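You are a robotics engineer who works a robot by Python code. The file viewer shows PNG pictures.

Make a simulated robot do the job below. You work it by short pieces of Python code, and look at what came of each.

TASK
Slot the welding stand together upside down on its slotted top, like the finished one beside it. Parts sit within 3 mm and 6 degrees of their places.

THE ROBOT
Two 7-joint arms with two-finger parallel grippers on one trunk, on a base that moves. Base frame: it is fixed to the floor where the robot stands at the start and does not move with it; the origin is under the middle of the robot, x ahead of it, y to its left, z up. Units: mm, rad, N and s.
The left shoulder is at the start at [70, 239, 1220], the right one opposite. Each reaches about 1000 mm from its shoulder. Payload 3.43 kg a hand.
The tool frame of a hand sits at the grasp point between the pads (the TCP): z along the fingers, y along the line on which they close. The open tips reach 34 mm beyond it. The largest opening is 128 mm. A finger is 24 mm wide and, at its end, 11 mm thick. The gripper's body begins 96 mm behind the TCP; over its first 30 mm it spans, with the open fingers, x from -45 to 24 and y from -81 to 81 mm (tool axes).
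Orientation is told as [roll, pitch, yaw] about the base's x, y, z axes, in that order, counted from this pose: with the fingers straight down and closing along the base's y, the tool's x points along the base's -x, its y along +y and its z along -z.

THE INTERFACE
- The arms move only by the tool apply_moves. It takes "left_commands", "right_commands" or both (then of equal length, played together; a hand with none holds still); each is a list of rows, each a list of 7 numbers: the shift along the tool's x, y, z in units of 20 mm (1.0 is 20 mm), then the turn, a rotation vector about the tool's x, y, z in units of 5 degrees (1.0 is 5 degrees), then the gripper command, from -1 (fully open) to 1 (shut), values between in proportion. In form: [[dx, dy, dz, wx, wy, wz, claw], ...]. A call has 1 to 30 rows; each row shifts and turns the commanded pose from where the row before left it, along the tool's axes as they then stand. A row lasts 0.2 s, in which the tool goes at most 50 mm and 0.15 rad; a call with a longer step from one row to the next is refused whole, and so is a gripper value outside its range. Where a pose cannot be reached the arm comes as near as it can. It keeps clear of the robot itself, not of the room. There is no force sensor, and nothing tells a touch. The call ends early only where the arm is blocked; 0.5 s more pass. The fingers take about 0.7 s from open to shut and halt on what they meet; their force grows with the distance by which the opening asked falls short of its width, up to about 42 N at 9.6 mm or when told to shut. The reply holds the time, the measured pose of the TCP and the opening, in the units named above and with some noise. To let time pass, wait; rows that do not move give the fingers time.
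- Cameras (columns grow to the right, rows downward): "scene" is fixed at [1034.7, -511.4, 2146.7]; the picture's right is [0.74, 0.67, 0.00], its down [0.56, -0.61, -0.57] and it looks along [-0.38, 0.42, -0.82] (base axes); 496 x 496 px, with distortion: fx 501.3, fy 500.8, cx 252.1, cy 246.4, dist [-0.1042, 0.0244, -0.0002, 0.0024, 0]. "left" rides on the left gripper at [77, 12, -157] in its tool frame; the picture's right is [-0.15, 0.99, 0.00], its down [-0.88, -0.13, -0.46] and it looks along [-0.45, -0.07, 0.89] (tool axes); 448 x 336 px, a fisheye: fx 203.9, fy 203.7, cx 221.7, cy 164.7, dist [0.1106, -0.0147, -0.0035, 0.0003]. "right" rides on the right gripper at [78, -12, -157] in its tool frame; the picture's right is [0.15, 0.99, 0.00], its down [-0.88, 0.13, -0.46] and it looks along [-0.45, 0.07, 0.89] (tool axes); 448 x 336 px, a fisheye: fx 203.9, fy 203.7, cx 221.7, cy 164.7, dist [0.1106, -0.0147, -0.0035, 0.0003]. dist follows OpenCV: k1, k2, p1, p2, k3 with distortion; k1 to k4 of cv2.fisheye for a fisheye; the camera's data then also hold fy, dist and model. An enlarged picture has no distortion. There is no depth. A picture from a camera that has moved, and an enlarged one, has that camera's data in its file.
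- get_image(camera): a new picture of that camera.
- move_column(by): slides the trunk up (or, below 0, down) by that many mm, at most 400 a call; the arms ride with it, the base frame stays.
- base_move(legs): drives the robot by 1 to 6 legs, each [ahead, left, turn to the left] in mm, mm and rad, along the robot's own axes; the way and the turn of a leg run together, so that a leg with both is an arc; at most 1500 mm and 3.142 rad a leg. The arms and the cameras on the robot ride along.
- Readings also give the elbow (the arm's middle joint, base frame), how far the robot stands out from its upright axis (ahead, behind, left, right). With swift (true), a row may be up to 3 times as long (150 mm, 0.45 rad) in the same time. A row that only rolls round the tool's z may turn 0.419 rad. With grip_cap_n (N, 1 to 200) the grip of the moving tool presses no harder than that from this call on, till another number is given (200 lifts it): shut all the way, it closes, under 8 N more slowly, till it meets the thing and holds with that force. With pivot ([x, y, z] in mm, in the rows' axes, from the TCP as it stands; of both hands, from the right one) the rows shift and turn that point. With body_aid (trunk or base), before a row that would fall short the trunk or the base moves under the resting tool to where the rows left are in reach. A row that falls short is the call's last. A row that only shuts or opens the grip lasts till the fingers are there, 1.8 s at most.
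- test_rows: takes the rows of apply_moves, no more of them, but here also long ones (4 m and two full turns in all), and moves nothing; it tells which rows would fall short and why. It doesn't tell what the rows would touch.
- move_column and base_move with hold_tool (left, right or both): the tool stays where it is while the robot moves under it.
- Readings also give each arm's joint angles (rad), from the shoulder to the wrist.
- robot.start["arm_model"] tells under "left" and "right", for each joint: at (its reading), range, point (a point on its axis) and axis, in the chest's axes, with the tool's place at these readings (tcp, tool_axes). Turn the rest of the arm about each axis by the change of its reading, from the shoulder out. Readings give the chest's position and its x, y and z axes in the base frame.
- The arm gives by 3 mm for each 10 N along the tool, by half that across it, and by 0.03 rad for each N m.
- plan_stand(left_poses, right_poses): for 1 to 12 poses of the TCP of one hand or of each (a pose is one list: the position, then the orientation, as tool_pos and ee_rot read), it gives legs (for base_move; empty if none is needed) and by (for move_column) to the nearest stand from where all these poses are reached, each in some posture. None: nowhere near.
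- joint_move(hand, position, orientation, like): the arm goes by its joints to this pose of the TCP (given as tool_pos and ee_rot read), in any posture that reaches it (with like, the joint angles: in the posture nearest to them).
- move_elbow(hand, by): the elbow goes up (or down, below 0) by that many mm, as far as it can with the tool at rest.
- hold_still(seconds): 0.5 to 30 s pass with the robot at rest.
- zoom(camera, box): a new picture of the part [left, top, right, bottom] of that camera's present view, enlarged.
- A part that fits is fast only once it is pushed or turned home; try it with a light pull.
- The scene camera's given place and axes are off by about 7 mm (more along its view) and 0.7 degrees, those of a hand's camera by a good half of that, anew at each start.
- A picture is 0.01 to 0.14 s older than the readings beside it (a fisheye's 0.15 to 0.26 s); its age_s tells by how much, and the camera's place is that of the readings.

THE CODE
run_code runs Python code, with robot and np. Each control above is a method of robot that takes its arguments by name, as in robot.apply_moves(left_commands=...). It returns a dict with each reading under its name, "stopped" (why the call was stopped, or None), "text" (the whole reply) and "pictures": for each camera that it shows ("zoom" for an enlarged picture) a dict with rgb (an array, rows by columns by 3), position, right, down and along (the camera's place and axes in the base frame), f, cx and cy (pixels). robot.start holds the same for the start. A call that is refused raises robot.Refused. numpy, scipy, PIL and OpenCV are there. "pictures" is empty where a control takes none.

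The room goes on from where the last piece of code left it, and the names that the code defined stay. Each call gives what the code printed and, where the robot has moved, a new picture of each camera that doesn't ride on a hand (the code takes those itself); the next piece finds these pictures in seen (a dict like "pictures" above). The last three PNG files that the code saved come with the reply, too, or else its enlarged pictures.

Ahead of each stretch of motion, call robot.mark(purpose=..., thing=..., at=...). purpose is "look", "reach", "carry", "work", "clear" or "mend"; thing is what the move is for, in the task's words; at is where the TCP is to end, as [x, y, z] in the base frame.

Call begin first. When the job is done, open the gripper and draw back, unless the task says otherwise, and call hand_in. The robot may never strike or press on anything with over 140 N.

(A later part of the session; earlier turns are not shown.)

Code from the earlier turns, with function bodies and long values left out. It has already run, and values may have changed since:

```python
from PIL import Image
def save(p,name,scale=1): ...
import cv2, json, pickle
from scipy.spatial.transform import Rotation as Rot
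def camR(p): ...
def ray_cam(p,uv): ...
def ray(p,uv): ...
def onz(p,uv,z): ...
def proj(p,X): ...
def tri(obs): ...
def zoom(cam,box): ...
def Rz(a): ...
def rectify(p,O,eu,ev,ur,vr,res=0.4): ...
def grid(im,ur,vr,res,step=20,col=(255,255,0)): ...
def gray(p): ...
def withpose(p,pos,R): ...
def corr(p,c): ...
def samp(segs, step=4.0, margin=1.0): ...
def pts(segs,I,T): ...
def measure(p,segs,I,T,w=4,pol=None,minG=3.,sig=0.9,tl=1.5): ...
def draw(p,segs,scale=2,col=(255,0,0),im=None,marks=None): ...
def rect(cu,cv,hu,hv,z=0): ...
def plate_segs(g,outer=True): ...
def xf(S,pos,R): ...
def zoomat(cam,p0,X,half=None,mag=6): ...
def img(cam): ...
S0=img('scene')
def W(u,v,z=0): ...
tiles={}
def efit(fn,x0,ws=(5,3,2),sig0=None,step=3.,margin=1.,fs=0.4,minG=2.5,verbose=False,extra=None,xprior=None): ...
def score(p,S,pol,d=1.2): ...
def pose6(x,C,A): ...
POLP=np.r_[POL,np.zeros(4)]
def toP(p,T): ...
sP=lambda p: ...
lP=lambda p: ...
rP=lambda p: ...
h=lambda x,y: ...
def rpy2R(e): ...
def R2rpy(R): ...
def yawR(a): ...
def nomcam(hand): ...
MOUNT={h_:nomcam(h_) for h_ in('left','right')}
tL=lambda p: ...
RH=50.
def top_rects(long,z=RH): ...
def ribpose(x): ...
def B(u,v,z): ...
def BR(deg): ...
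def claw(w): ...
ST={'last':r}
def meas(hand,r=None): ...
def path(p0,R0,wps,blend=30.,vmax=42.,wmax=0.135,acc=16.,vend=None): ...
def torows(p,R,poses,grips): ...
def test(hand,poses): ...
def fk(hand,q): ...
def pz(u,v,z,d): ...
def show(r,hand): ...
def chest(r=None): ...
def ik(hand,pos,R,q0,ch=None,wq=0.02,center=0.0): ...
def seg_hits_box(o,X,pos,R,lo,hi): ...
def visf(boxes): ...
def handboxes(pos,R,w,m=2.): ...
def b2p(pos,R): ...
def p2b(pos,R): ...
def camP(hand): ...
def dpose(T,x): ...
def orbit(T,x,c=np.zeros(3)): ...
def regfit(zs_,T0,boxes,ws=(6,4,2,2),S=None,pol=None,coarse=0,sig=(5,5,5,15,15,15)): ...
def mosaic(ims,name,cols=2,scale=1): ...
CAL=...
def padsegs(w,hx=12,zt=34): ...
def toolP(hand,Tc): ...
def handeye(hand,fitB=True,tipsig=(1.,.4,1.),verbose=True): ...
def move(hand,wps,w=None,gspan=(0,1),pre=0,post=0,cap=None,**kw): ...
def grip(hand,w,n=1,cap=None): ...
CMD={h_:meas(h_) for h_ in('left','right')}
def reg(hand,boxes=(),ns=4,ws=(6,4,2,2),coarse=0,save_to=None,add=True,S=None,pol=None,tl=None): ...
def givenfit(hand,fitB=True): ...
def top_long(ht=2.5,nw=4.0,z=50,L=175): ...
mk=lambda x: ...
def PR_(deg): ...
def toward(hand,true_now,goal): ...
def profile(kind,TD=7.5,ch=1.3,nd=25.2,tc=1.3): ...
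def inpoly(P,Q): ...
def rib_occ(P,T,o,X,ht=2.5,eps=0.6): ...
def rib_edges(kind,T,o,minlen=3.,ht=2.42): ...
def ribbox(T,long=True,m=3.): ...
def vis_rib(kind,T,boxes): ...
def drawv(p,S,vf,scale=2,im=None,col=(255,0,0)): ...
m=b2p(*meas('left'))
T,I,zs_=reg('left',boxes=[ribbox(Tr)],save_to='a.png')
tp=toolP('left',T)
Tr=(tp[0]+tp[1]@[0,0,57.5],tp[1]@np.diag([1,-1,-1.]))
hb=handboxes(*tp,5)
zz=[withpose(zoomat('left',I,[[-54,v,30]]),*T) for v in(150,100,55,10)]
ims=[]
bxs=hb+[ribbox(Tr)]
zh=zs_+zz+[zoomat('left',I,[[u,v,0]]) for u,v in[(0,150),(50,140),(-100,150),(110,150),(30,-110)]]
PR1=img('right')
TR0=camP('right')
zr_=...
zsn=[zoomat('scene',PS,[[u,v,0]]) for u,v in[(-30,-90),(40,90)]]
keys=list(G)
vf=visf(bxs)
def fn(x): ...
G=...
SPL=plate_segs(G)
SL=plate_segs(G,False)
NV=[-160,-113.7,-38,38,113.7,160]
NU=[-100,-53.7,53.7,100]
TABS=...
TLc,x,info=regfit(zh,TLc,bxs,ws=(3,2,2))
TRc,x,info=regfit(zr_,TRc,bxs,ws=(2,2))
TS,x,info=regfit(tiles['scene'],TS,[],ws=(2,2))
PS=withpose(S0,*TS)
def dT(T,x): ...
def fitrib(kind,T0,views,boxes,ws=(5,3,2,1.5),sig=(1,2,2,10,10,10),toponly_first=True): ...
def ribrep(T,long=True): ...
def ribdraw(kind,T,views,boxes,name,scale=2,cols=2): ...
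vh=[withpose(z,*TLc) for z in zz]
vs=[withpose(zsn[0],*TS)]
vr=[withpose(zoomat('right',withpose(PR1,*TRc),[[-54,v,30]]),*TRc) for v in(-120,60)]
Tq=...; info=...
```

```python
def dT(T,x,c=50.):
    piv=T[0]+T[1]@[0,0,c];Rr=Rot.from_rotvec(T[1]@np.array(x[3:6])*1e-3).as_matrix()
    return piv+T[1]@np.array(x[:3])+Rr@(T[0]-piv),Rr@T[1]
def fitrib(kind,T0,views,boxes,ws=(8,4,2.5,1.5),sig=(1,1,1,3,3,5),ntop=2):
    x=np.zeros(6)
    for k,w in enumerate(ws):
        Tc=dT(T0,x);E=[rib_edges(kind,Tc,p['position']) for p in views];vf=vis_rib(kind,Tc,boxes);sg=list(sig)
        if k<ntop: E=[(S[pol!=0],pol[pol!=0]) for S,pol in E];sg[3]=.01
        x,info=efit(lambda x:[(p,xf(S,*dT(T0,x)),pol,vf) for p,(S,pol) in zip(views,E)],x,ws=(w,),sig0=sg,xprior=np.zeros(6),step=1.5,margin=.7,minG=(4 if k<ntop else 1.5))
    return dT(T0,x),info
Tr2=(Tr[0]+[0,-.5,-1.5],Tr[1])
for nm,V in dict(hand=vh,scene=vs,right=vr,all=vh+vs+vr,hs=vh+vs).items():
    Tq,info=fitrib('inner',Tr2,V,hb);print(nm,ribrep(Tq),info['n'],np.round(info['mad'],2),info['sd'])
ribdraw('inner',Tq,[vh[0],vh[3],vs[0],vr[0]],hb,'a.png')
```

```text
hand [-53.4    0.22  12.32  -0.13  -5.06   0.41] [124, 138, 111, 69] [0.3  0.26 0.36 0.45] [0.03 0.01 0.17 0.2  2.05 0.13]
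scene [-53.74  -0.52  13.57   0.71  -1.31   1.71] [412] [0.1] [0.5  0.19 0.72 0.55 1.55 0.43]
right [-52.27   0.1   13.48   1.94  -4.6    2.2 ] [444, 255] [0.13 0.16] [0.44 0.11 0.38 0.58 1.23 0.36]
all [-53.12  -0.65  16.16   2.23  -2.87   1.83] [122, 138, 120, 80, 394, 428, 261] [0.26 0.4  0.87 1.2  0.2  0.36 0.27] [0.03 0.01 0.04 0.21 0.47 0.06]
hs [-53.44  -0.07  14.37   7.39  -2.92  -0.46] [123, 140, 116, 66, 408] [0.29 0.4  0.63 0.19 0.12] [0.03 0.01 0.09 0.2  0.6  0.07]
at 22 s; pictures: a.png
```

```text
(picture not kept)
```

```python
np.set_printoptions(precision=4)
print(PR1['position'],PR1['along'],[ (z['position'],z['along'],z['f'],z['cx'],z['cy']) for z in zr_])
zt=[zoomat('right',withpose(PR1,*TRc),[[-54,v,30]]) for v in(-120,60)];print([(z['position'],z['along'],z['f'],z['cx'],z['cy']) for z in zt])
print([(z['position'],z['along']) for z in zs_[:1]+zh[-1:]],img('left')['position'])
np.set_printoptions(precision=2)
def pixoff(z,T,bx):
    vf=visf(bx)
    def f(x):
        q=withpose(z,*T);q['cx']=z['cx']+x[0];q['cy']=z['cy']+x[1];return [(q,SPL,POLP,vf)]
    x,info=efit(f,[0,0],ws=(4,3,2),sig0=[5,5]);return x,info['n'],np.round(info['mad'],2)
for z in zr_+zt+vr: print('right',z['f'],pixoff(z,TRc,bxs))
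for z in zh[:-1]: print('left',z['f'],pixoff(z,TLc,bxs))
for z in tiles['scene']+zsn: print('scene',z['f'],pixoff(z,TS,bxs))
```

```text
[ 472.2 -321.8 1308.9] [ 0.4384  0.1264 -0.8898] [(array([ 472.2, -321.8, 1308.9]), array([ 0.4384,  0.1264, -0.8898]), 618.5, -414.3, 482.6), (array([ 472.2, -321.8, 1308.9]), array([ 0.4384,  0.1264, -0.8898]), 569.4, -574.0, 502.7), (array([ 472.2, -321.8, 1308.9]), array([ 0.4384,  0.1264, -0.8898]), 721.2, -459.2, 319.2), (array([ 472.2, -321.8, 1308.9]), array([ 0.4384,  0.1264, -0.8898]), 618.5, -585.2, 342.2)]
[(array([ 472.2, -321.8, 1308.9]), array([ 0.4384,  0.1264, -0.8898]), 639.6, -427.7, 467.0), (array([ 472.2, -321.8, 1308.9]), array([ 0.4384,  0.1264, -0.8898]), 599.2, -613.0, 490.9)]
[(array([ 351.3,  250. , 1085.3]), array([ 0.1273, -0.4391, -0.8894])), (array([ 351.3,  250. , 1085.3]), array([ 0.1273, -0.4391, -0.8894]))] [ 351.3  250.  1085.3]
right 618.5 (array([-0.05,  0.09]), [265], array([0.19]))
right 569.4 (array([ 0.08, -0.11]), [246], array([0.17]))
right 721.2 (array([ 0.07, -0.1 ]), [247], array([0.11]))
right 618.5 (array([-0.1 ,  0.13]), [268], array([0.13]))
right 639.6 (array([0.03, 0.18]), [299], array([0.17]))
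right 599.2 (array([-0.06, -0.02]), [258], array([0.18]))
right 639.6 (array([0.04, 0.18]), [299], array([0.16]))
right 599.2 (array([-0.06, -0.02]), [258], array([0.18]))
left 739.2 (array([ 0.03, -0.06]), [60], array([0.08]))
left 771.1 (array([0.  , 0.01]), [90], array([0.06]))
left 1005.0 (array([-0.04, -0.05]), [56], array([0.14]))
left 667.9 (array([-0.11, -0.16]), [34], array([0.11]))
left 1005.0 (array([-0.17,  0.06]), [6], array([0.18]))
left 874.6 (array([0.03, 0.15]), [22], array([0.17]))
left 1070.7 (array([ 0.04, -0.08]), [15], array([0.14]))
left 1177.3 (array([-0.02,  0.06]), [14], array([0.22]))
left 993.3 (array([0.27, 0.37]), [20], array([0.26]))
left 858.0 (array([-0.01, -0.18]), [28], array([0.2]))
left 910.9 (array([ 0.03, -0.01]), [23], array([0.06]))
left 643.3 (array([ 0.02, -0.05]), [35], array([0.07]))
scene 2988.6 (array([0.05, 0.15]), [192], array([0.07]))
scene 2985.5 (array([-0.11, -0.11]), [160], array([0.1]))
scene 2985.5 (array([-0.13, -0.15]), [262], array([0.05]))
scene 2982.4 (array([0.24, 0.12]), [219], array([0.06]))
scene 2985.5 (array([-0.03, -0.03]), [224], array([0.09]))
scene 2982.4 (array([0.16, 0.11]), [214], array([0.08]))
at 22 s; pictures: 134_zoom.png, 135_zoom.png
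```

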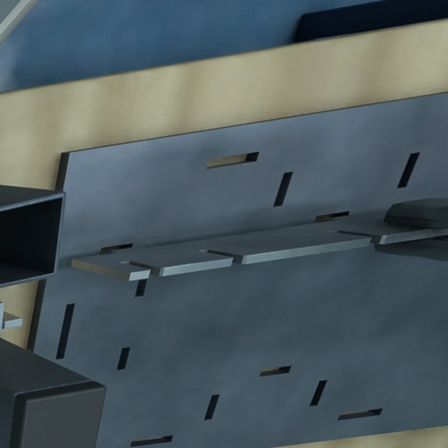

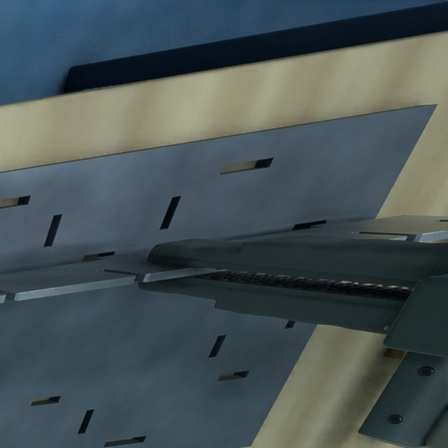

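```python
def fitrib(kind,T0,views,boxes,ws=(8,4,2.5,1.5),sig=(1,1,.3,3,2,5),ntop=2):
    x=np.zeros(6+len(views));sig=list(sig)+[.05]*len(views)
    for k,w in enumerate(ws):
        Tc=dT(T0,x);E=[rib_edges(kind,Tc,p['position'],ht=2.4) for p in views];vf=vis_rib(kind,Tc,boxes);sg=list(sig)
        if k<ntop: E=[(S[pol!=0],pol[pol!=0]) for S,pol in E];sg[3]=.01
        def mk(S,pol,d):
            S=S.copy();S[...,1]=np.sign(S[...,1])*np.where(pol!=0,2.4+d,2.5)[:,None];return S
        x,info=efit(lambda x:[(p,xf(mk(S,pol,x[6+i]),*dT(T0,x)),pol,vf) for i,(p,(S,pol)) in enumerate(zip(views,E))],x,ws=(w,),sig0=sg,xprior=np.zeros(len(x)),step=1.5,margin=.7,minG=(4 if k<ntop else 1.5))
    info['x']=x
    return dT(T0,x),info
tp=toolP('left',TLc);Tr=(tp[0]+tp[1]@[-.3,0,56.9],tp[1]@np.diag([1,-1,-1.]));print(ribrep(Tr))
for nm,V in dict(hand=vh,scene=vs,right=vr,sr=vs+vr,all=vh+vs+vr).items():
    Tq,info=fitrib('inner',Tr,V,hb);print(nm,ribrep(Tq),info['n'],np.round(info['mad'],2),info['x'][6:])
ribdraw('inner',Tq,[vh[0],vh[3],vs[0],vr[0]],hb,'a.png')
```

```text
[-53.85  -0.28  16.09  -1.18  -2.7   -0.85]
hand [-53.46  -0.46  15.46   0.49  -1.79  -0.1 ] [128, 143, 129, 87] [0.3  0.28 0.23 0.23] [-0.11 -0.07 -0.08 -0.  ]
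scene [-53.26  -2.17  15.87  -1.17   0.85   2.29] [409] [0.12] [-0.02]
right [-52.65  -2.    15.22  -0.67  -7.75   1.38] [446, 270] [0.14 0.15] [0.1 0.1]
sr [-52.96  -2.28  15.99   0.79  -4.52   1.48] [414, 446, 271] [0.24 0.22 0.2 ] [-0.01  0.09  0.08]
all [-53.15  -1.88  16.27   3.57  -2.73   2.14] [105, 116, 116, 71, 410, 433, 262] [0.32 0.15 0.54 0.64 0.18 0.26 0.26] [-0.1  -0.08 -0.11 -0.15  0.    0.1   0.09]
at 22 s; pictures: a.png
```

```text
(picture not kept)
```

```python
ze=withpose(zoom('left',[160,0,235,20]),*TLc);ze2=withpose(zoom('left',[130,0,260,6]),*TLc)
vs2=[withpose(zsn[0],*TS),withpose(zsn[1],*TS)]
print(proj(ze2,[[-53.5,175,65],[-53.5,160,65]]),ze2['f'])
for nm,V in dict(hand=vh+[ze,ze2],scene=vs2,hs=vh+[ze,ze2]+vs2).items():
  for dz in(0,-2):
    Tq,info=fitrib('inner',(Tr[0]+[0,0,dz],Tr[1]),V,hb,sig=(1,1,3,3,5,5));print(nm,ribrep(Tq),info['n'],np.round(info['mad'],2),info['x'][6:])
ribdraw('inner',Tq,[vh[1],ze2,vs2[0],vs2[1]],hb,'a.png')
```

```text
[[ 184.98 -156.88]
 [ 205.83  -26.29]] 565.3
hand [-53.47   0.31  14.13  18.22  -1.56  -0.22] [127, 142, 128, 87, 128, 184] [0.24 0.27 0.28 0.48 0.23 0.26] [-0.09 -0.07 -0.08 -0.01 -0.1  -0.08]
hand [-53.47   0.32  14.11  18.44  -1.56  -0.22] [127, 142, 128, 87, 128, 185] [0.24 0.27 0.28 0.49 0.23 0.26] [-0.09 -0.07 -0.08 -0.01 -0.1  -0.08]
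scene [-53.92  -0.15  12.98   0.75   0.15   1.37] [408, 103] [0.12 0.15] [-0.01  0.03]
scene [-53.98   0.03  12.74   1.     0.1    1.3 ] [408, 103] [0.12 0.15] [-0.01  0.03]
hs [-53.5   -0.07  14.7    9.67  -1.34  -0.31] [127, 142, 125, 87, 127, 188, 408, 100] [0.26 0.31 0.24 0.29 0.27 0.29 0.13 0.19] [-0.1  -0.07 -0.08  0.   -0.1  -0.08 -0.    0.04]
hs [-53.5   -0.07  14.7    9.67  -1.34  -0.31] [127, 142, 125, 87, 127, 189, 408, 100] [0.26 0.31 0.24 0.29 0.27 0.3  0.13 0.19] [-0.1  -0.07 -0.08  0.   -0.1  -0.08 -0.    0.04]
at 22 s; pictures: a.png
```

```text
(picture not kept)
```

```python
PLACED=[]   # (kind,T) of ribs in place
def islong(k): return k in('inner','outer')
def placedboxes(): return [ribbox(T,islong(k),1.5) for k,T in PLACED]
def handboxes(pos,R,w,m=2.):
    w=w/2
    return [(pos,R,[-12-m,w-min(m,.5),-96],[12+m,w+16+m,34+m]),(pos,R,[-12-m,-w-16-m,-96],[12+m,-w+min(m,.5),34+m]),(pos,R,[-27,-84,-150],[27,84,-90]),(pos,R,[-50,-20,-150],[0,20,-100]),(pos,R,[-42,-42,-300],[42,42,-150])]
FLIP=np.diag([1,-1,-1.])
def look_rib(kind,inhand,name='a.png',use_right=False,hand='left',draw_=True):
    """inhand: rib origin in the tool frame"""
    long=islong(kind);m=b2p(*meas(hand));Tg=(m[0]+m[1]@inhand,m[1]@FLIP)
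    T,I,zs_=reg(hand,boxes=[ribbox(Tg,long)]+placedboxes(),ws=(12,6,3,2),ns=5)
    tp=toolP(hand,T);Tg=(tp[0]+tp[1]@inhand,tp[1]@FLIP);hb=handboxes(*tp,5)+placedboxes()
    xs=(150,100,55,10) if long else (105,60,15)
    vh=[withpose(zoomat(hand,I,[Tg[0]+Tg[1]@[x_,0,30]]),*T) for x_ in xs]
    L=175 if long else 115
    vs=[withpose(zoomat('scene',PS,[Tg[0]+Tg[1]@[x_,0,25]]),*TS) for x_ in((-90,110) if long else (0,))]
    bx=hb+[ribbox(Tg,long)]
    Ts,x,info=regfit(vs+[zoomat('scene',PS,[[60,0,0]])],TS,bx,ws=(3,2),sig=(1,1,1,.5,.5,1));print('scene reg',x)
    vs=[withpose(z,*Ts) for z in vs];out={}
    sets=dict(hand=vh,scene=vs,hs=vh+vs)
    if use_right:
        Tr_,Ir,_=reg('right',boxes=bx,ws=(6,3,2),ns=3)
        sets['right']=[withpose(zoomat('right',Ir,[Tg[0]+Tg[1]@[x_,0,25]]),*Tr_) for x_ in(-100,60)]
    for nm,V in sets.items():
        Tq,info=fitrib(kind,Tg,V,hb,sig=(1,1,1,3,5,5) if nm=='hs' else (1,1,.2,3,1,5));out[nm]=Tq
        print('%6s'%nm,ribrep(Tq,long),info['n'],np.round(info['mad'],2))
    Tq=out['hs'];print('in hand',tp[1].T@(Tq[0]-tp[0]),Rot.from_matrix((tp[1]@FLIP).T@Tq[1]).as_rotvec()*1e3)
    if draw_: ribdraw(kind,Tq,[vh[0],vh[-1]]+vs,hb,name)
    return dict(tool=tp,rib=Tq,out=out,vh=vh,vs=vs,hb=hb,cam=T,I=I)
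CAL['left'].pop()
r=robot.hold_still(seconds=0.5);ST['last']=r;print(b2p(*meas('left'))[0],r['left_ee_rot'])
K=look_rib('inner',np.array([-.3,0,57.5]),use_right=True)
```

```text
[-53.94  -0.99  71.98] [0.001, 0.003, -1.146]
reg left n [66, 20, 54, 69, 68] mad [0.12 0.11 0.12 0.09 0.2 ] sd [0.02 0.01 0.03 0.28 0.39 0.14] 
  tool [-54.33  -0.25  71.59] d [-0.39  0.74 -0.39] [-2.96 -0.99  0.27]
scene reg [ 0.1  -0.28  0.3   0.11 -0.08 -0.23]
reg right n [305, 283, 320] mad [0.16 0.13 0.29] sd [0.03 0.08 0.08 0.18 0.28 0.19] 
  tool [ -93.34 -503.06  293.18] d [0.85 0.04 0.5 ] [3.11 2.8  3.62]
  hand [-53.76  -0.77  14.24   0.97  -1.39   0.12] [124, 154, 136, 114] [0.26 0.19 0.31 0.5 ]
 scene [-53.73  -1.04  14.09   0.61   2.22   1.36] [426, 140] [0.12 0.13]
    hs [-53.71  -0.6   13.94   4.53  -0.99   0.7 ] [125, 152, 135, 116, 427, 139] [0.27 0.24 0.4  0.53 0.16 0.2 ]
 right [-52.71  -1.54  13.93   1.63  -5.66   0.91] [451, 265] [0.12 0.15]
in hand [-0.35  0.51 57.65] [ 1.01 -4.5   1.97]
at 22 s; pictures: scene, a.png
```

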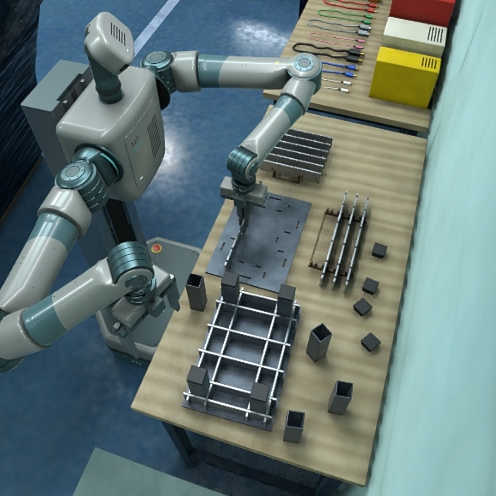

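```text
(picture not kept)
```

```python
def ribgoal(K,goal):
    """base command that puts the rib at goal (pos,R)"""
    D=goal[1]@K['rib'][1].T;tp=K['tool'];gt=(goal[0]+D@(tp[0]-K['rib'][0]),D@tp[1])
    return toward('left',tp,gt)
def nudge(hand,d,rv=(0,0,0),**kw):
    p,R=b2p(*CMD[hand]);return move(hand,[p2b(p+np.array(d,float),Rot.from_rotvec(np.array(rv)*1e-3).as_matrix()@R)],**kw)
r=nudge('left',[0,.6,-9.5],vmax=2.5,post=3)
K=look_rib('inner',np.array([-.35,.5,57.65]))
```

```text
t 23.8 rows 7 left P [-53.92  -0.23  61.88] err [-0.22 -0.83 -1.62] [ 5.   -1.   -1.55] w 4.7 z 1216.1
reg left n [82, 20, 54, 68, 44] mad [0.08 0.14 0.1  0.08 0.08] sd [0.02 0.01 0.03 0.28 0.39 0.13] 
  tool [-54.45   0.04  62.31] d [-0.53  0.27  0.43] [-5.5  -0.76  1.16]
scene reg [ 0.1  -0.34  0.52 -0.78  0.19 -0.45]
  hand [-53.91  -0.48   4.83   0.42  -0.87   1.3 ] [111, 150, 158, 118] [0.23 0.16 0.17 0.31]
 scene [-53.87  -1.03   4.68   0.44   4.75   1.81] [375, 116] [0.19 0.28]
    hs [-53.91  -0.18   4.25   6.78  -0.44   1.36] [112, 149, 158, 115, 364, 117] [0.27 0.17 0.2  0.38 0.25 0.19]
in hand [-0.19  0.44 58.06] [ 1.33 -7.28  1.74]
at 24 s; pictures: scene, a.png
```

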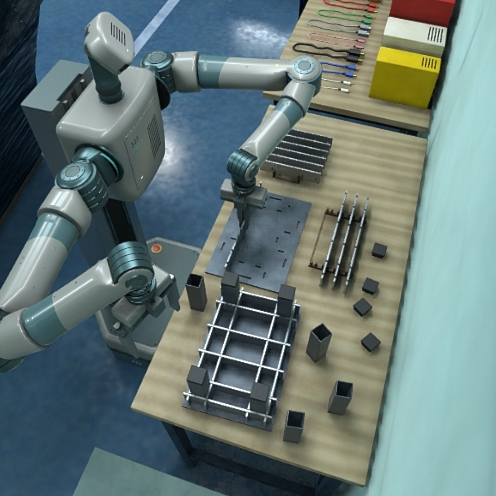

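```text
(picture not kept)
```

```python
r=nudge('left',[0.1,.2,-8.5],vmax=3,post=3)
K=look_rib('inner',np.array([-.35,.5,57.65]))
```

```text
t 25.1 rows 6 left P [-53.15  -0.47  57.78] err [ 0.45 -1.27  2.78] [-3.   -3.   -1.54] w 4.7 z 1216.2
reg left n [79, 20, 54, 68, 41] mad [0.06 0.11 0.11 0.11 0.16] sd [0.02 0.01 0.03 0.28 0.38 0.13] 
  tool [-54.04   0.11  57.59] d [-0.89  0.58 -0.2 ] [ 1.34 -0.89  0.08]
scene reg [ 0.12 -0.36  0.48 -0.43 -0.04 -0.4 ]
  hand [-53.43  -0.49   0.11  -1.19  -1.83   0.16] [114, 149, 160, 116] [0.49 0.2  0.18 0.32]
 scene [-53.69  -0.48  -0.06  -1.28   3.22   0.61] [371, 122] [0.14 0.2 ]
    hs [-53.44  -0.47   0.14  -0.43  -1.32   0.17] [114, 151, 160, 117, 373, 123] [0.45 0.22 0.2  0.38 0.23 0.2 ]
in hand [-0.48  0.38 57.44] [ 2.56 -1.23  1.63]
at 25 s; pictures: scene, a.png
```

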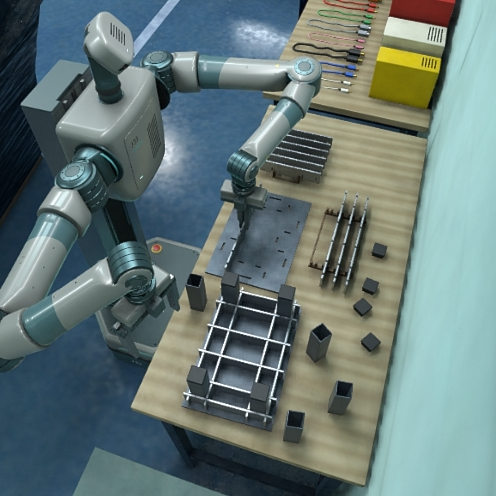

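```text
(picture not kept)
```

```python
PLACED.append(('inner',(np.array([-53.7,0,0.]),Rz(np.pi/2))))
def face_long(u,name='a.png',cams=('right','left')):
    ims=[]
    for cam in cams:
        I=img(cam);c=CAL[cam][-1]
        T=c['cam'] if np.linalg.norm(np.array(I['position'])-c['given'][0])<3 else camP(cam)
        p0=withpose(I,*T)
        for vv in((-125,50),(50,225)):
            try: z=withpose(zoomat(cam,p0,[[u,vv[0],0],[u,vv[1],0],[u,vv[0],50],[u,vv[1],50]]),*T)
            except Exception as e: print(cam,e);continue
            ims.append(grid(rectify(z,[u-2.5,50,2],[0,1,0],[0,0,1],(-185,185),(-18,60),.4),(-185,185),(-18,60),.4,20))
    save(np.vstack(ims),name)
face_long(222)
```

```text
at 25 s; pictures: a.png
```

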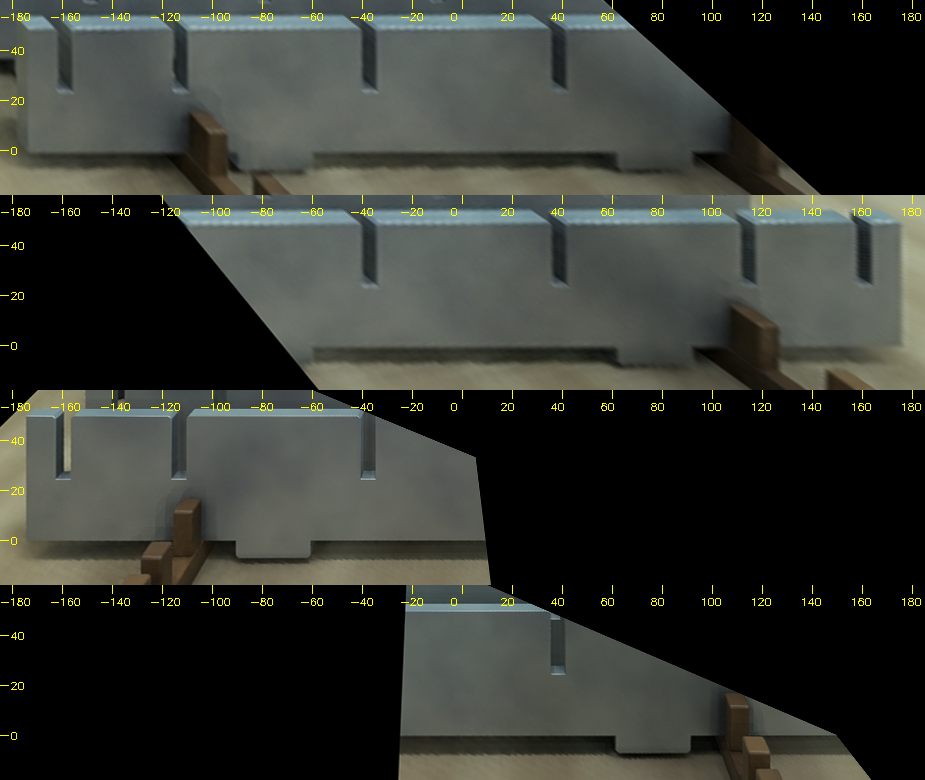

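```python
MOUNT['left'],CB,AB=handeye('left');print(CB,np.degrees(AB))
def release_and_reach(target,thing,prev,up=52,via=None,w=22,hand='left'):
    robot.mark(purpose='clear',thing=prev,at=(CMD[hand][0]+[0,0,up]).tolist())
    grip(hand,w)
    p,R=CMD[hand]
    robot.mark(purpose='reach',thing=thing,at=target[0].tolist())
    top=max(p[2]+up,target[0][2]+up)
    wps=[(np.r_[p[:2],top],R,20)]+(via or [])+[(np.r_[target[0][:2],top],target[1]),(target[0],target[1],14)]
    return move(hand,wps,blend=18,vmax=42,post=1)
r=release_and_reach((B(222,50.3,60),BR(-90)),'outer long rib','inner long rib',up=58)
save(img('left'),'a.png',2)
```

```text
handeye [-0.24  0.1   0.01 -5.95 -4.42  2.27  0.62 -0.2   0.08  1.25]
[[-0.06  0.3   1.04  0.57  2.36 -0.19]
 [ 0.67 -0.72 -0.81 -0.05  0.45 -0.95]
 [-0.53  0.45 -0.4   0.45 -1.05  0.66]
 [ 0.18  0.2  -0.28 -1.65 -0.25 -0.14]
 [ 0.04 -0.27  0.54 -4.19 -0.02  0.76]
 [-0.32  0.05 -0.09  2.65 -0.16 -0.32]]
[424.42 196.91 859.  ] 24.499240179894393
t 25.7 grip 21.9 P [-54.34  -0.08  54.  ] err [-0.27 -1.39 -0.92] [-1.01 -3.   -1.55] None
t 29.5 rows 17 left P [222.39  49.64  59.  ] err [ 0.39 -0.66 -1.  ] [-1.   -3.   -2.79] w 21.9 z 1219.6
at 30 s; pictures: scene, a.png
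```

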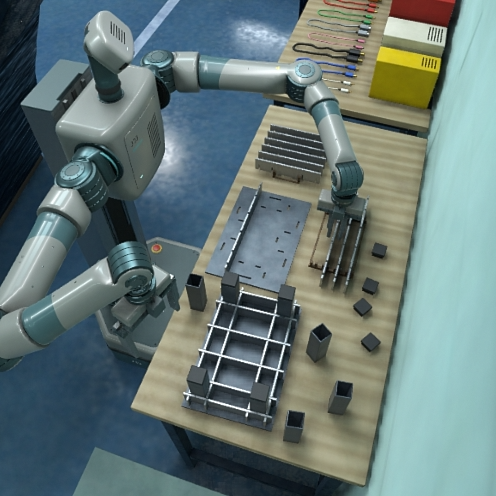

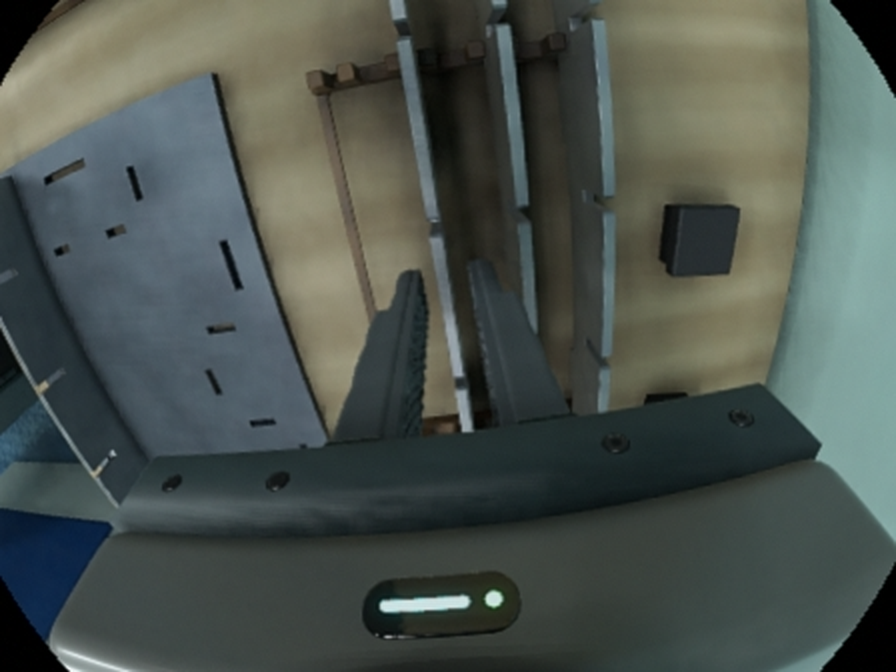

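```python
def pick_and_hover(kind,goal,zc,zh,off=(-.5,1.),deg=-90,lift_v=18):
    grip('left',0)
    robot.mark(purpose='carry',thing=dict(inner='inner long rib',outer='outer long rib').get(kind,'cross rib'),at=B(goal[0],goal[1],57.5).tolist())
    p,R=b2p(*CMD['left']);u,v=goal[0]+off[0],goal[1]+off[1]
    return move('left',[p2b(np.r_[p[:2],zc],R)+(lift_v,),(B(u,v,zc),BR(deg)),(B(u,v,zh),BR(deg),13)],blend=[20,14],post=4,vmax=38,acc=12)
INH=np.array([-.35,.45,57.6])
r=pick_and_hover('outer',(-100,0),140,70)
K=look_rib('outer',INH)
```

```text
t 30.1 grip 4.6 P [222.44  49.5   58.9 ] err [ 0.44 -0.8  -1.1 ] [-1.  -1.  -3.8] None
t 35.2 rows 25 left P [-100.35   -1.21   67.9 ] err [ 0.15 -2.21 -2.1 ] [ 2.  -1.   1.2] w 4.6 z 1221.7
reg left n [79, 20, 90, 106, 29] mad [0.07 0.08 0.1  0.07 0.1 ] sd [0.02 0.01 0.04 0.25 0.36 0.18] 
  tool [-99.67  -1.15  68.41] d [0.68 0.05 0.51] [-0.63  1.8  -1.42]
scene reg [ 0.12 -0.4   0.61 -0.26  0.31 -0.33]
  hand [-99.32  -1.46  10.75   2.3    0.87   2.74] [125, 156, 151, 102] [0.23 0.17 0.23 0.38]
 scene [-99.35  -1.39  10.75   1.07   4.57   3.06] [458, 168] [0.14 0.19]
    hs [-99.29  -1.45  10.74   1.95   1.3    3.16] [126, 156, 154, 104, 458, 166] [0.28 0.18 0.2  0.41 0.19 0.23]
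in hand [-0.38  0.42 57.67] [ 0.51 -0.59  3.38]
at 35 s; pictures: scene, a.png
```

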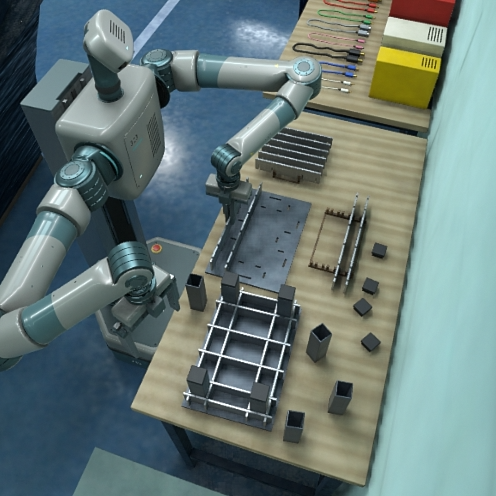

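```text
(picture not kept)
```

```python
r=nudge('left',[-.7,1.45,-2],rv=(0,0,-3),vmax=2,post=4)
K=look_rib('outer',INH,draw_=False)
```

```text
t 36.5 rows 6 left P [-100.36    1.43   66.  ] err [ 0.84 -1.02 -2.  ] [ 2.  -1.   4.2] w 4.6 z 1221.7
reg left n [74, 20, 90, 106, 24] mad [0.05 0.15 0.05 0.04 0.16] sd [0.02 0.01 0.04 0.25 0.37 0.18] 
  tool [-100.88    1.14   66.95] d [-0.52 -0.29  0.95] [-1.05  1.81 -1.98]
scene reg [ 0.12 -0.42  0.63 -0.29  0.34 -0.31]
  hand [-100.52    0.82    9.27    2.05    0.76    2.37] [125, 156, 154, 104] [0.24 0.16 0.17 0.35]
 scene [-100.51    0.86    9.3     1.      4.51    2.93] [460, 163] [0.14 0.12]
    hs [-100.52    1.27    8.89    2.54    0.96    2.57] [126, 156, 148, 100, 456, 165] [0.23 0.14 0.19 0.19 0.18 0.17]
in hand [ 0.07  0.4  58.07] [ 0.15 -1.58  3.34]
at 37 s; pictures: scene, 227_zoom.png, 228_zoom.png, 229_zoom.png
```

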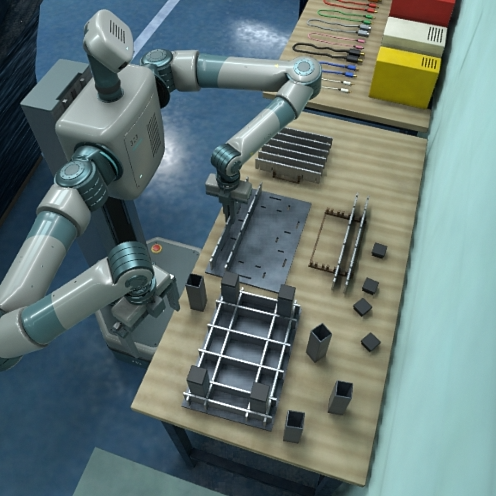

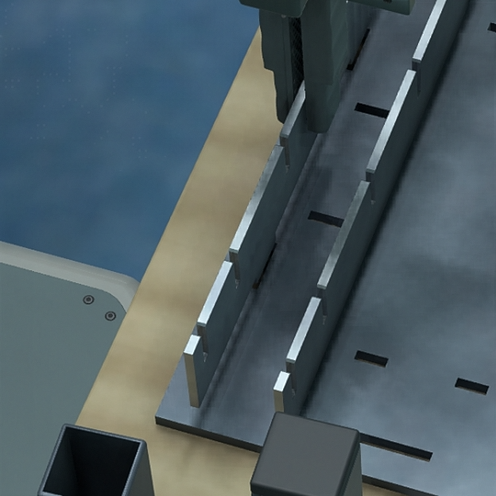

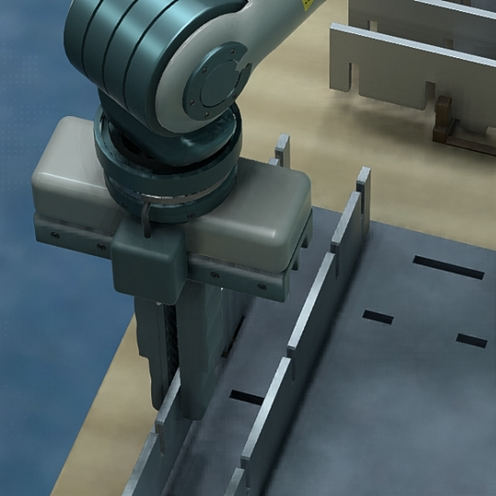

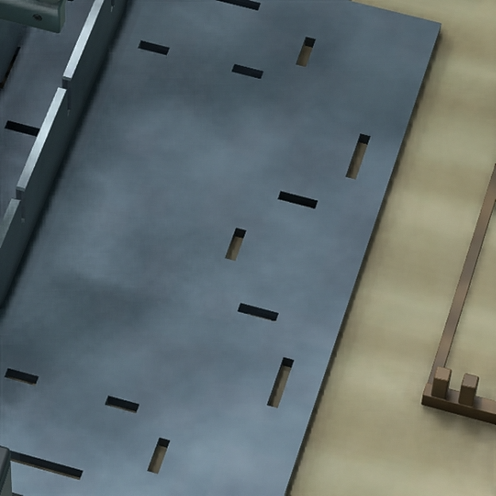

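```python
r=nudge('left',[.45,-.6,-5],rv=(0,0,-1),vmax=1.5,post=4)
K=look_rib('outer',INH,draw_=False);save(K['vs'][0],'a.png',1)
```

```text
t 38.2 rows 8 left P [-101.34    0.23   61.7 ] err [-0.59 -1.62 -1.3 ] [ 1.  -0.   1.2] w 4.6 z 1221.7
reg left n [74, 23, 90, 108, 26] mad [0.06 0.18 0.09 0.11 0.07] sd [0.02 0.01 0.04 0.25 0.34 0.18] 
  tool [-101.      0.34   62.08] d [0.35 0.1  0.38] [ 0.55 -1.87 -0.56]
scene reg [ 0.11 -0.4   0.53  0.05  0.11 -0.25]
  hand [-100.49    0.02    4.42    2.09   -1.75   -0.38] [115, 149, 144, 108] [0.29 0.17 0.16 0.24]
 scene [-100.31    0.13    4.45    1.07   -2.29   -0.65] [394, 145] [0.2  0.21]
    hs [-100.48    0.09    3.85   -1.6    -2.08   -0.07] [115, 150, 144, 109, 396, 141] [0.32 0.17 0.16 0.19 0.21 0.18]
in hand [-0.34  0.41 58.23] [-0.21  3.15  3.28]
at 38 s; pictures: scene, a.png
```

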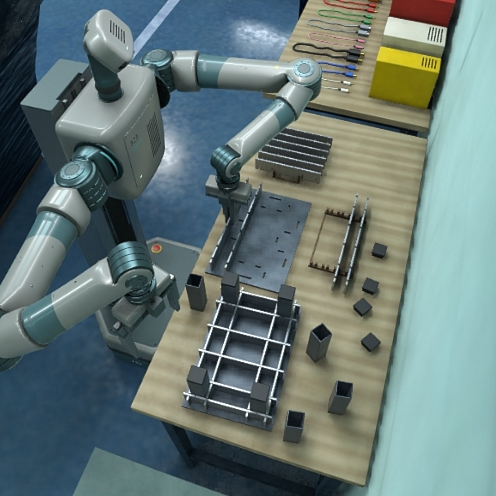

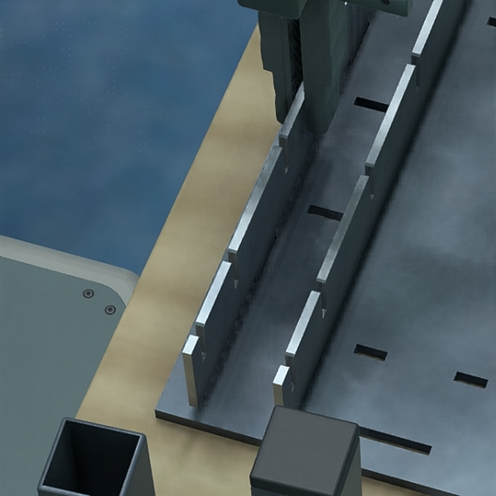

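```python
r=nudge('left',[.3,0,-8],vmax=3,post=3)
K=look_rib('outer',INH,draw_=False)
face_long(258,cams=('right',))
```

```text
t 39.5 rows 6 left P [-100.93    1.14   57.9 ] err [-0.48 -0.71  2.9 ] [-1.   0.   1.2] w 4.6 z 1221.8
reg left n [69, 22, 89, 153, 23] mad [0.18 0.25 0.26 0.18 0.13] sd [0.02 0.01 0.04 0.21 0.35 0.15] 
  tool [-101.03    0.29   57.34] d [-0.1  -0.86 -0.56] [ 0.14 -2.87 -0.47]
scene reg [ 0.11 -0.35  0.56 -0.28  0.36 -0.29]
  hand [-100.5    -0.18   -0.25   -0.27   -2.02   -0.37] [115, 150, 149, 108] [0.29 0.16 0.17 0.23]
 scene [-101.01    0.22   -0.3    -0.1    10.36    0.1 ] [388, 167] [0.19 0.24]
    hs [-100.48   -0.09   -0.65   -1.39   -2.05    0.02] [116, 149, 150, 109, 369, 144] [0.31 0.18 0.2  0.16 0.15 0.24]
in hand [-0.33  0.38 57.99] [0.81 0.54 3.29]
at 40 s; pictures: scene, a.png
```

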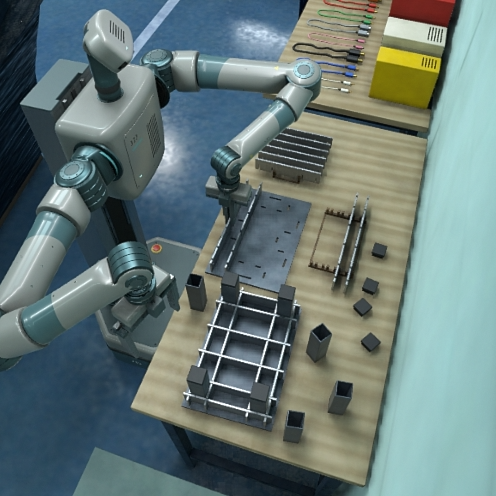

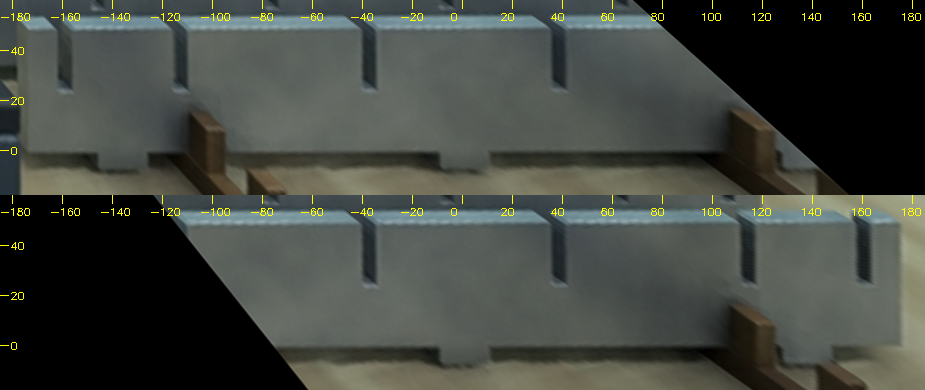

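```python
PLACED.append(('outer',(np.array([-100,0,0.]),Rz(np.pi/2))))
r=release_and_reach((B(258,50.5,60),BR(-90)),'inner long rib','outer long rib',up=58)
e=b2p(*meas('left'))[0]-[258,50,59];assert r['stopped'] is None and np.abs(e).max()<2.5,e
r=pick_and_hover('inner',(53.7,0),112,69,off=(-.6,1.6))
K=look_rib('inner',INH,draw_=False);save(K['vs'][0],'a.png',1)
```

```text
t 40.1 grip 21.8 P [-100.95    1.81   52.9 ] err [-0.5  -0.04 -2.1 ] [-1.   0.   1.2] None
t 44.1 rows 19 left P [258.27  50.98  59.1 ] err [ 0.27  0.48 -0.9 ] [-1.   0.  -2.8] w 21.8 z 1219.2
t 44.7 grip 4.8 P [257.61  50.73  59.2 ] err [-0.39  0.23 -0.8 ] [ 1.   1.  -2.8] None
t 48.4 rows 18 left P [51.87  1.73 66.6 ] err [-1.23  0.13 -2.4 ] [3.  0.  0.2] w 4.8 z 1223.4
reg left n [17, 25, 50, 23, 12] mad [0.1  0.17 0.12 0.13 0.18] sd [0.02 0.02 0.1  0.76 1.23 0.17] 
  tool [51.9   1.16 67.13] d [ 0.03 -0.57  0.53] [ 0.57  0.83 -0.61]
scene reg [-0.01 -0.04  0.03 -0.27 -0.26 -0.24]
  hand [52.38  0.27  9.04  3.92 -2.38  2.61] [110, 137, 162, 112] [0.23 0.15 0.33 0.29]
 scene [52.47  0.35  9.44  3.04  0.23  3.28] [442, 122] [0.14 0.16]
    hs [52.45  0.21  9.11  2.07 -2.04  3.54] [113, 138, 162, 120, 438, 117] [0.45 0.2  0.41 0.7  0.16 0.21]
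in hand [-1.15  0.6  58.02] [-2.86  1.5   3.95]
at 48 s; pictures: scene, a.png
```

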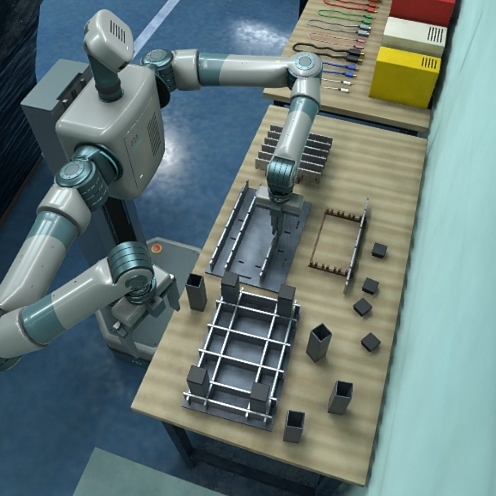

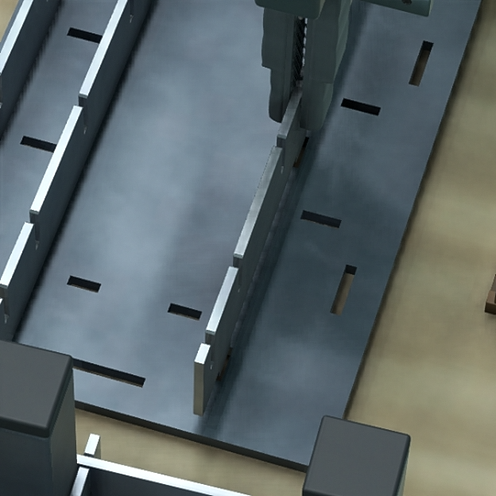

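```python
INH3=np.array([-1.0,.5,57.9])
r=nudge('left',[1.15,-.2,-.6],rv=(0,0,-3),vmax=1.5,post=4)
K=look_rib('inner',INH3,draw_=False);save(K['vh'][0],'a.png',1)
```

```text
t 49.5 rows 5 left P [54.59  1.92 66.2 ] err [ 0.34  0.52 -2.2 ] [ 3.  -0.   3.2] w 4.8 z 1223.4
reg left n [18, 28, 53, 20, 13] mad [0.08 0.15 0.1  0.17 0.07] sd [0.02 0.02 0.11 0.82 1.23 0.17] 
  tool [53.82  1.7  66.99] d [-0.77 -0.22  0.78] [-0.25  2.58 -0.27]
scene reg [-0.02  0.   -0.04 -0.18 -0.31 -0.26]
  hand [54.24  0.74  8.9   3.33 -0.31  3.27] [117, 145, 164, 115] [0.33 0.18 0.26 0.33]
 scene [54.13  0.84  9.04  2.21  0.69  3.51] [439, 115] [0.15 0.19]
    hs [54.24  0.63  9.11  0.79 -0.25  3.29] [116, 146, 163, 111, 436, 116] [0.28 0.18 0.27 0.32 0.13 0.21]
in hand [-1.23  0.56 57.87] [-2.83  1.96  3.36]
at 50 s; pictures: scene, a.png
```

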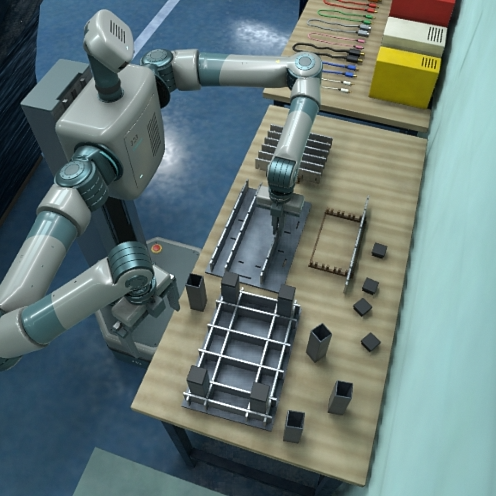

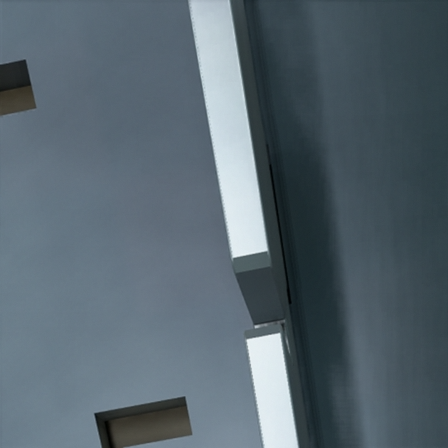

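```python
INH3=np.array([-1.2,.55,57.9])
p,R=b2p(*CMD['left']);R2=Rot.from_rotvec([0,0,-1.5e-3]).as_matrix()@R
r=move('left',[p2b(p+[-.35,-.4,-1],R2),p2b(p+[-.35,-.4,-5],R2)],vmax=1.2,post=4,blend=0)
K=look_rib('inner',INH3,draw_=False);save(K['vh'][0],'a.png',1)
```

```text
t 51.4 rows 9 left P [52.23  0.58 61.9 ] err [-1.67 -0.42 -1.5 ] [5.01 1.98 2.71] w 4.8 z 1223.4
reg left n [17, 20, 54, 22, 10] mad [0.05 0.15 0.08 0.13 0.16] sd [0.02 0.02 0.1  0.75 1.18 0.17] 
  tool [53.49  0.44 62.31] d [ 1.27 -0.15  0.41] [-0.1   0.66 -0.23]
scene reg [ 0.01 -0.06  0.02 -0.22 -0.31 -0.31]
  hand [53.89 -0.42  4.24  5.06  0.23  1.15] [117, 154, 167, 118] [0.32 0.18 0.17 0.29]
 scene [53.57  0.01  4.37  4.69  4.95  1.39] [428, 108] [0.15 0.2 ]
    hs [53.89 -0.6   4.59  1.    0.5   1.14] [117, 153, 166, 116, 419, 102] [0.33 0.19 0.18 0.29 0.19 0.23]
in hand [-1.32  0.55 57.71] [-2.15  3.9   3.16]
at 51 s; pictures: scene, a.png
```

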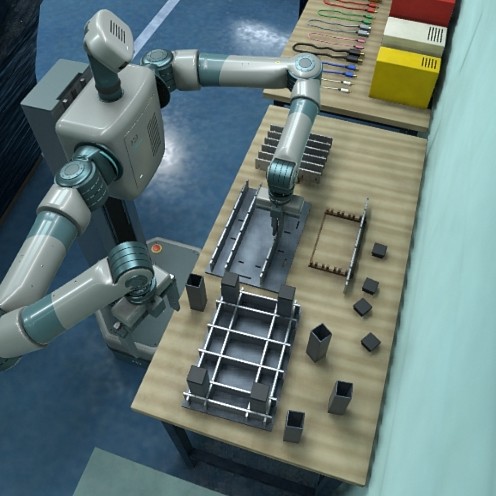

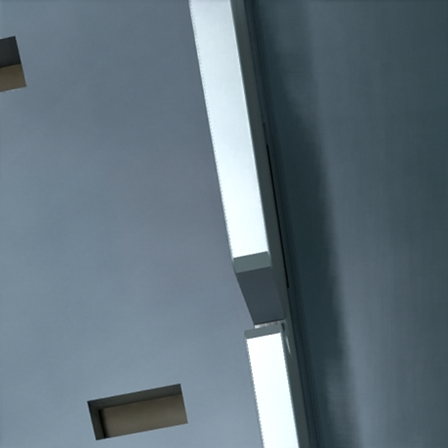

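```python
r=nudge('left',[0,.2,-8],vmax=3,post=3)
K=look_rib('inner',INH3,draw_=False)
face_long(294,cams=('left',))
```

```text
t 52.7 rows 6 left P [53.74  0.77 57.4 ] err [-0.16 -0.43  2.  ] [ 1.  -1.   1.7] w 4.8 z 1223.7
reg left n [14, 19, 51, 22, 11] mad [0.25 0.14 0.13 0.17 0.09] sd [0.02 0.02 0.1  0.84 1.26 0.18] 
  tool [53.63  0.77 58.05] d [-0.12 -0.    0.64] [-0.28  2.81  0.39]
scene reg [ 0.09 -0.35  0.42 -0.06 -0.18 -0.21]
  hand [54.   -0.36 -0.02  0.36  1.11  0.32] [117, 152, 167, 117] [0.45 0.16 0.22 0.32]
 scene [53.56 -0.21  0.09  0.86  8.    0.76] [408, 113] [0.19 0.18]
    hs [53.97 -0.41  0.1  -0.84  1.28  0.07] [117, 153, 168, 117, 391, 109] [0.51 0.18 0.22 0.31 0.17 0.19]
in hand [-1.22  0.45 57.95] [-0.52  1.56  2.47]
at 53 s; pictures: scene, a.png
```

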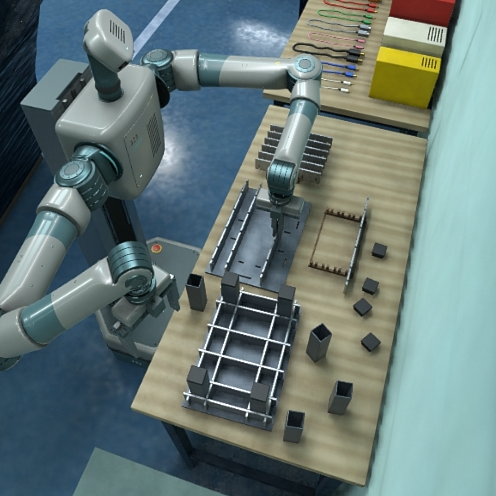

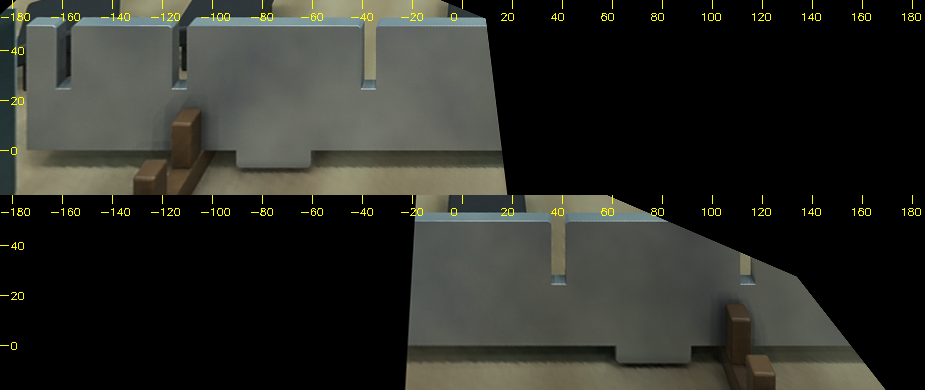

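```python
PLACED.append(('inner',(np.array([53.7,0,0.]),Rz(np.pi/2))))
r=release_and_reach((B(294,50.2,60),BR(-90)),'outer long rib','inner long rib',up=58)
e=b2p(*meas('left'))[0]-[294,50,59];assert r['stopped'] is None and np.abs(e).max()<2.5,e
r=pick_and_hover('outer',(100,0),112,69,off=(0.3,1.0),deg=-90.17)
K=look_rib('outer',np.array([-.8,.5,57.8]),draw_=False);save(K['vs'][0],'a.png',1)
```

```text
t 53.9 grip 21.6 P [53.25  0.66 54.8 ] err [-0.65 -0.54 -0.6 ] [1.  1.  1.7] None
t 57.4 rows 16 left P [294.11  48.82  59.9 ] err [ 0.11 -1.38 -0.1 ] [ 3.    1.   -2.79] w 21.6 z 1220.1
t 58.0 grip 4.4 P [294.36  49.14  59.6 ] err [ 0.36 -1.06 -0.4 ] [ 2.01  4.   -3.79] None
t 61.7 rows 18 left P [100.53   1.43  66.7 ] err [ 0.23  0.43 -2.3 ] [ 3.01  3.99 -0.82] w 4.6 z 1218.8
reg left n [21, 63, 40, 36, 68] mad [0.12 0.1  0.14 0.18 0.18] sd [0.03 0.01 0.12 0.74 0.8  0.23] 
  tool [100.12   0.55  67.75] d [-0.41 -0.88  1.05] [ 2.47 -0.21  0.64]
scene reg [-0.03 -0.11  0.05  0.17 -0.04  0.06]
  hand [100.33   0.47   9.58   4.99   2.3   -0.07] [126, 155, 155, 105] [0.24 0.21 0.22 0.55]
 scene [100.3    0.9    9.92   5.25   4.53   0.54] [421, 123] [0.18 0.21]
    hs [100.4    0.29   9.92   0.85   2.58   0.76] [128, 156, 150, 107, 414, 119] [0.27 0.19 0.29 0.58 0.18 0.23]
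in hand [-0.57  0.51 57.83] [-1.21  4.63  3.89]
at 62 s; pictures: scene, a.png
```

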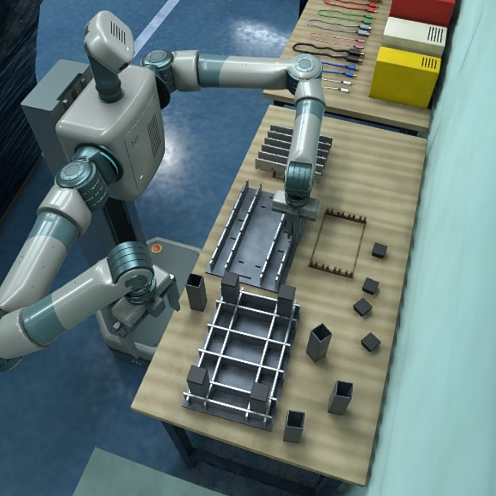

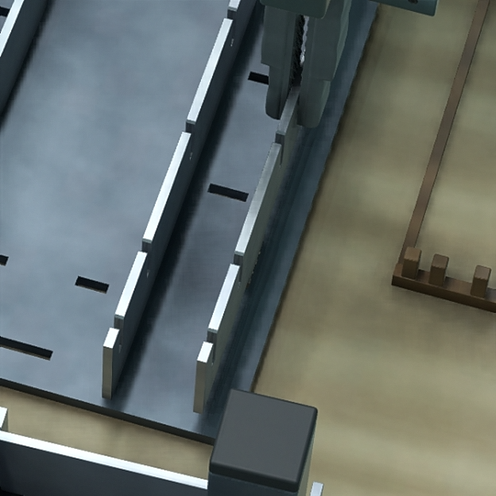

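```python
p,R=b2p(*CMD['left'])
r=move('left',[p2b(p+[-.2,-.2,-1.2],R),p2b(p+[-.2,-.2,-5.8],R)],vmax=1.5,post=4,blend=0)
K=look_rib('outer',np.array([-.6,.5,57.8]),draw_=False);save(K['vs'][0],'a.png',1)
```

```text
t 63.4 rows 8 left P [99.07  0.89 60.8 ] err [-1.03  0.09 -2.4 ] [ 3.02  4.99 -0.82] w 4.6 z 1218.8
reg left n [23, 62, 39, 37, 66] mad [0.13 0.15 0.17 0.14 0.12] sd [0.03 0.01 0.11 0.69 0.76 0.22] 
  tool [100.23   0.59  61.94] d [ 1.16 -0.3   1.14] [1.26 1.08 0.08]
scene reg [-0.06 -0.02 -0.09  0.15  0.05  0.14]
  hand [100.26   0.47   3.69   4.36   5.17  -0.82] [126, 154, 166, 101] [0.24 0.23 0.33 0.27]
 scene [100.15   0.86   4.1    3.93   7.5   -0.  ] [455, 134] [0.14 0.18]
    hs [100.29   0.28   4.08  -0.25   5.46  -0.31] [127, 155, 167, 110, 448, 134] [0.27 0.24 0.37 0.53 0.17 0.22]
in hand [-0.55  0.42 57.85] [-0.61  4.53  3.38]
at 63 s; pictures: scene, a.png
```

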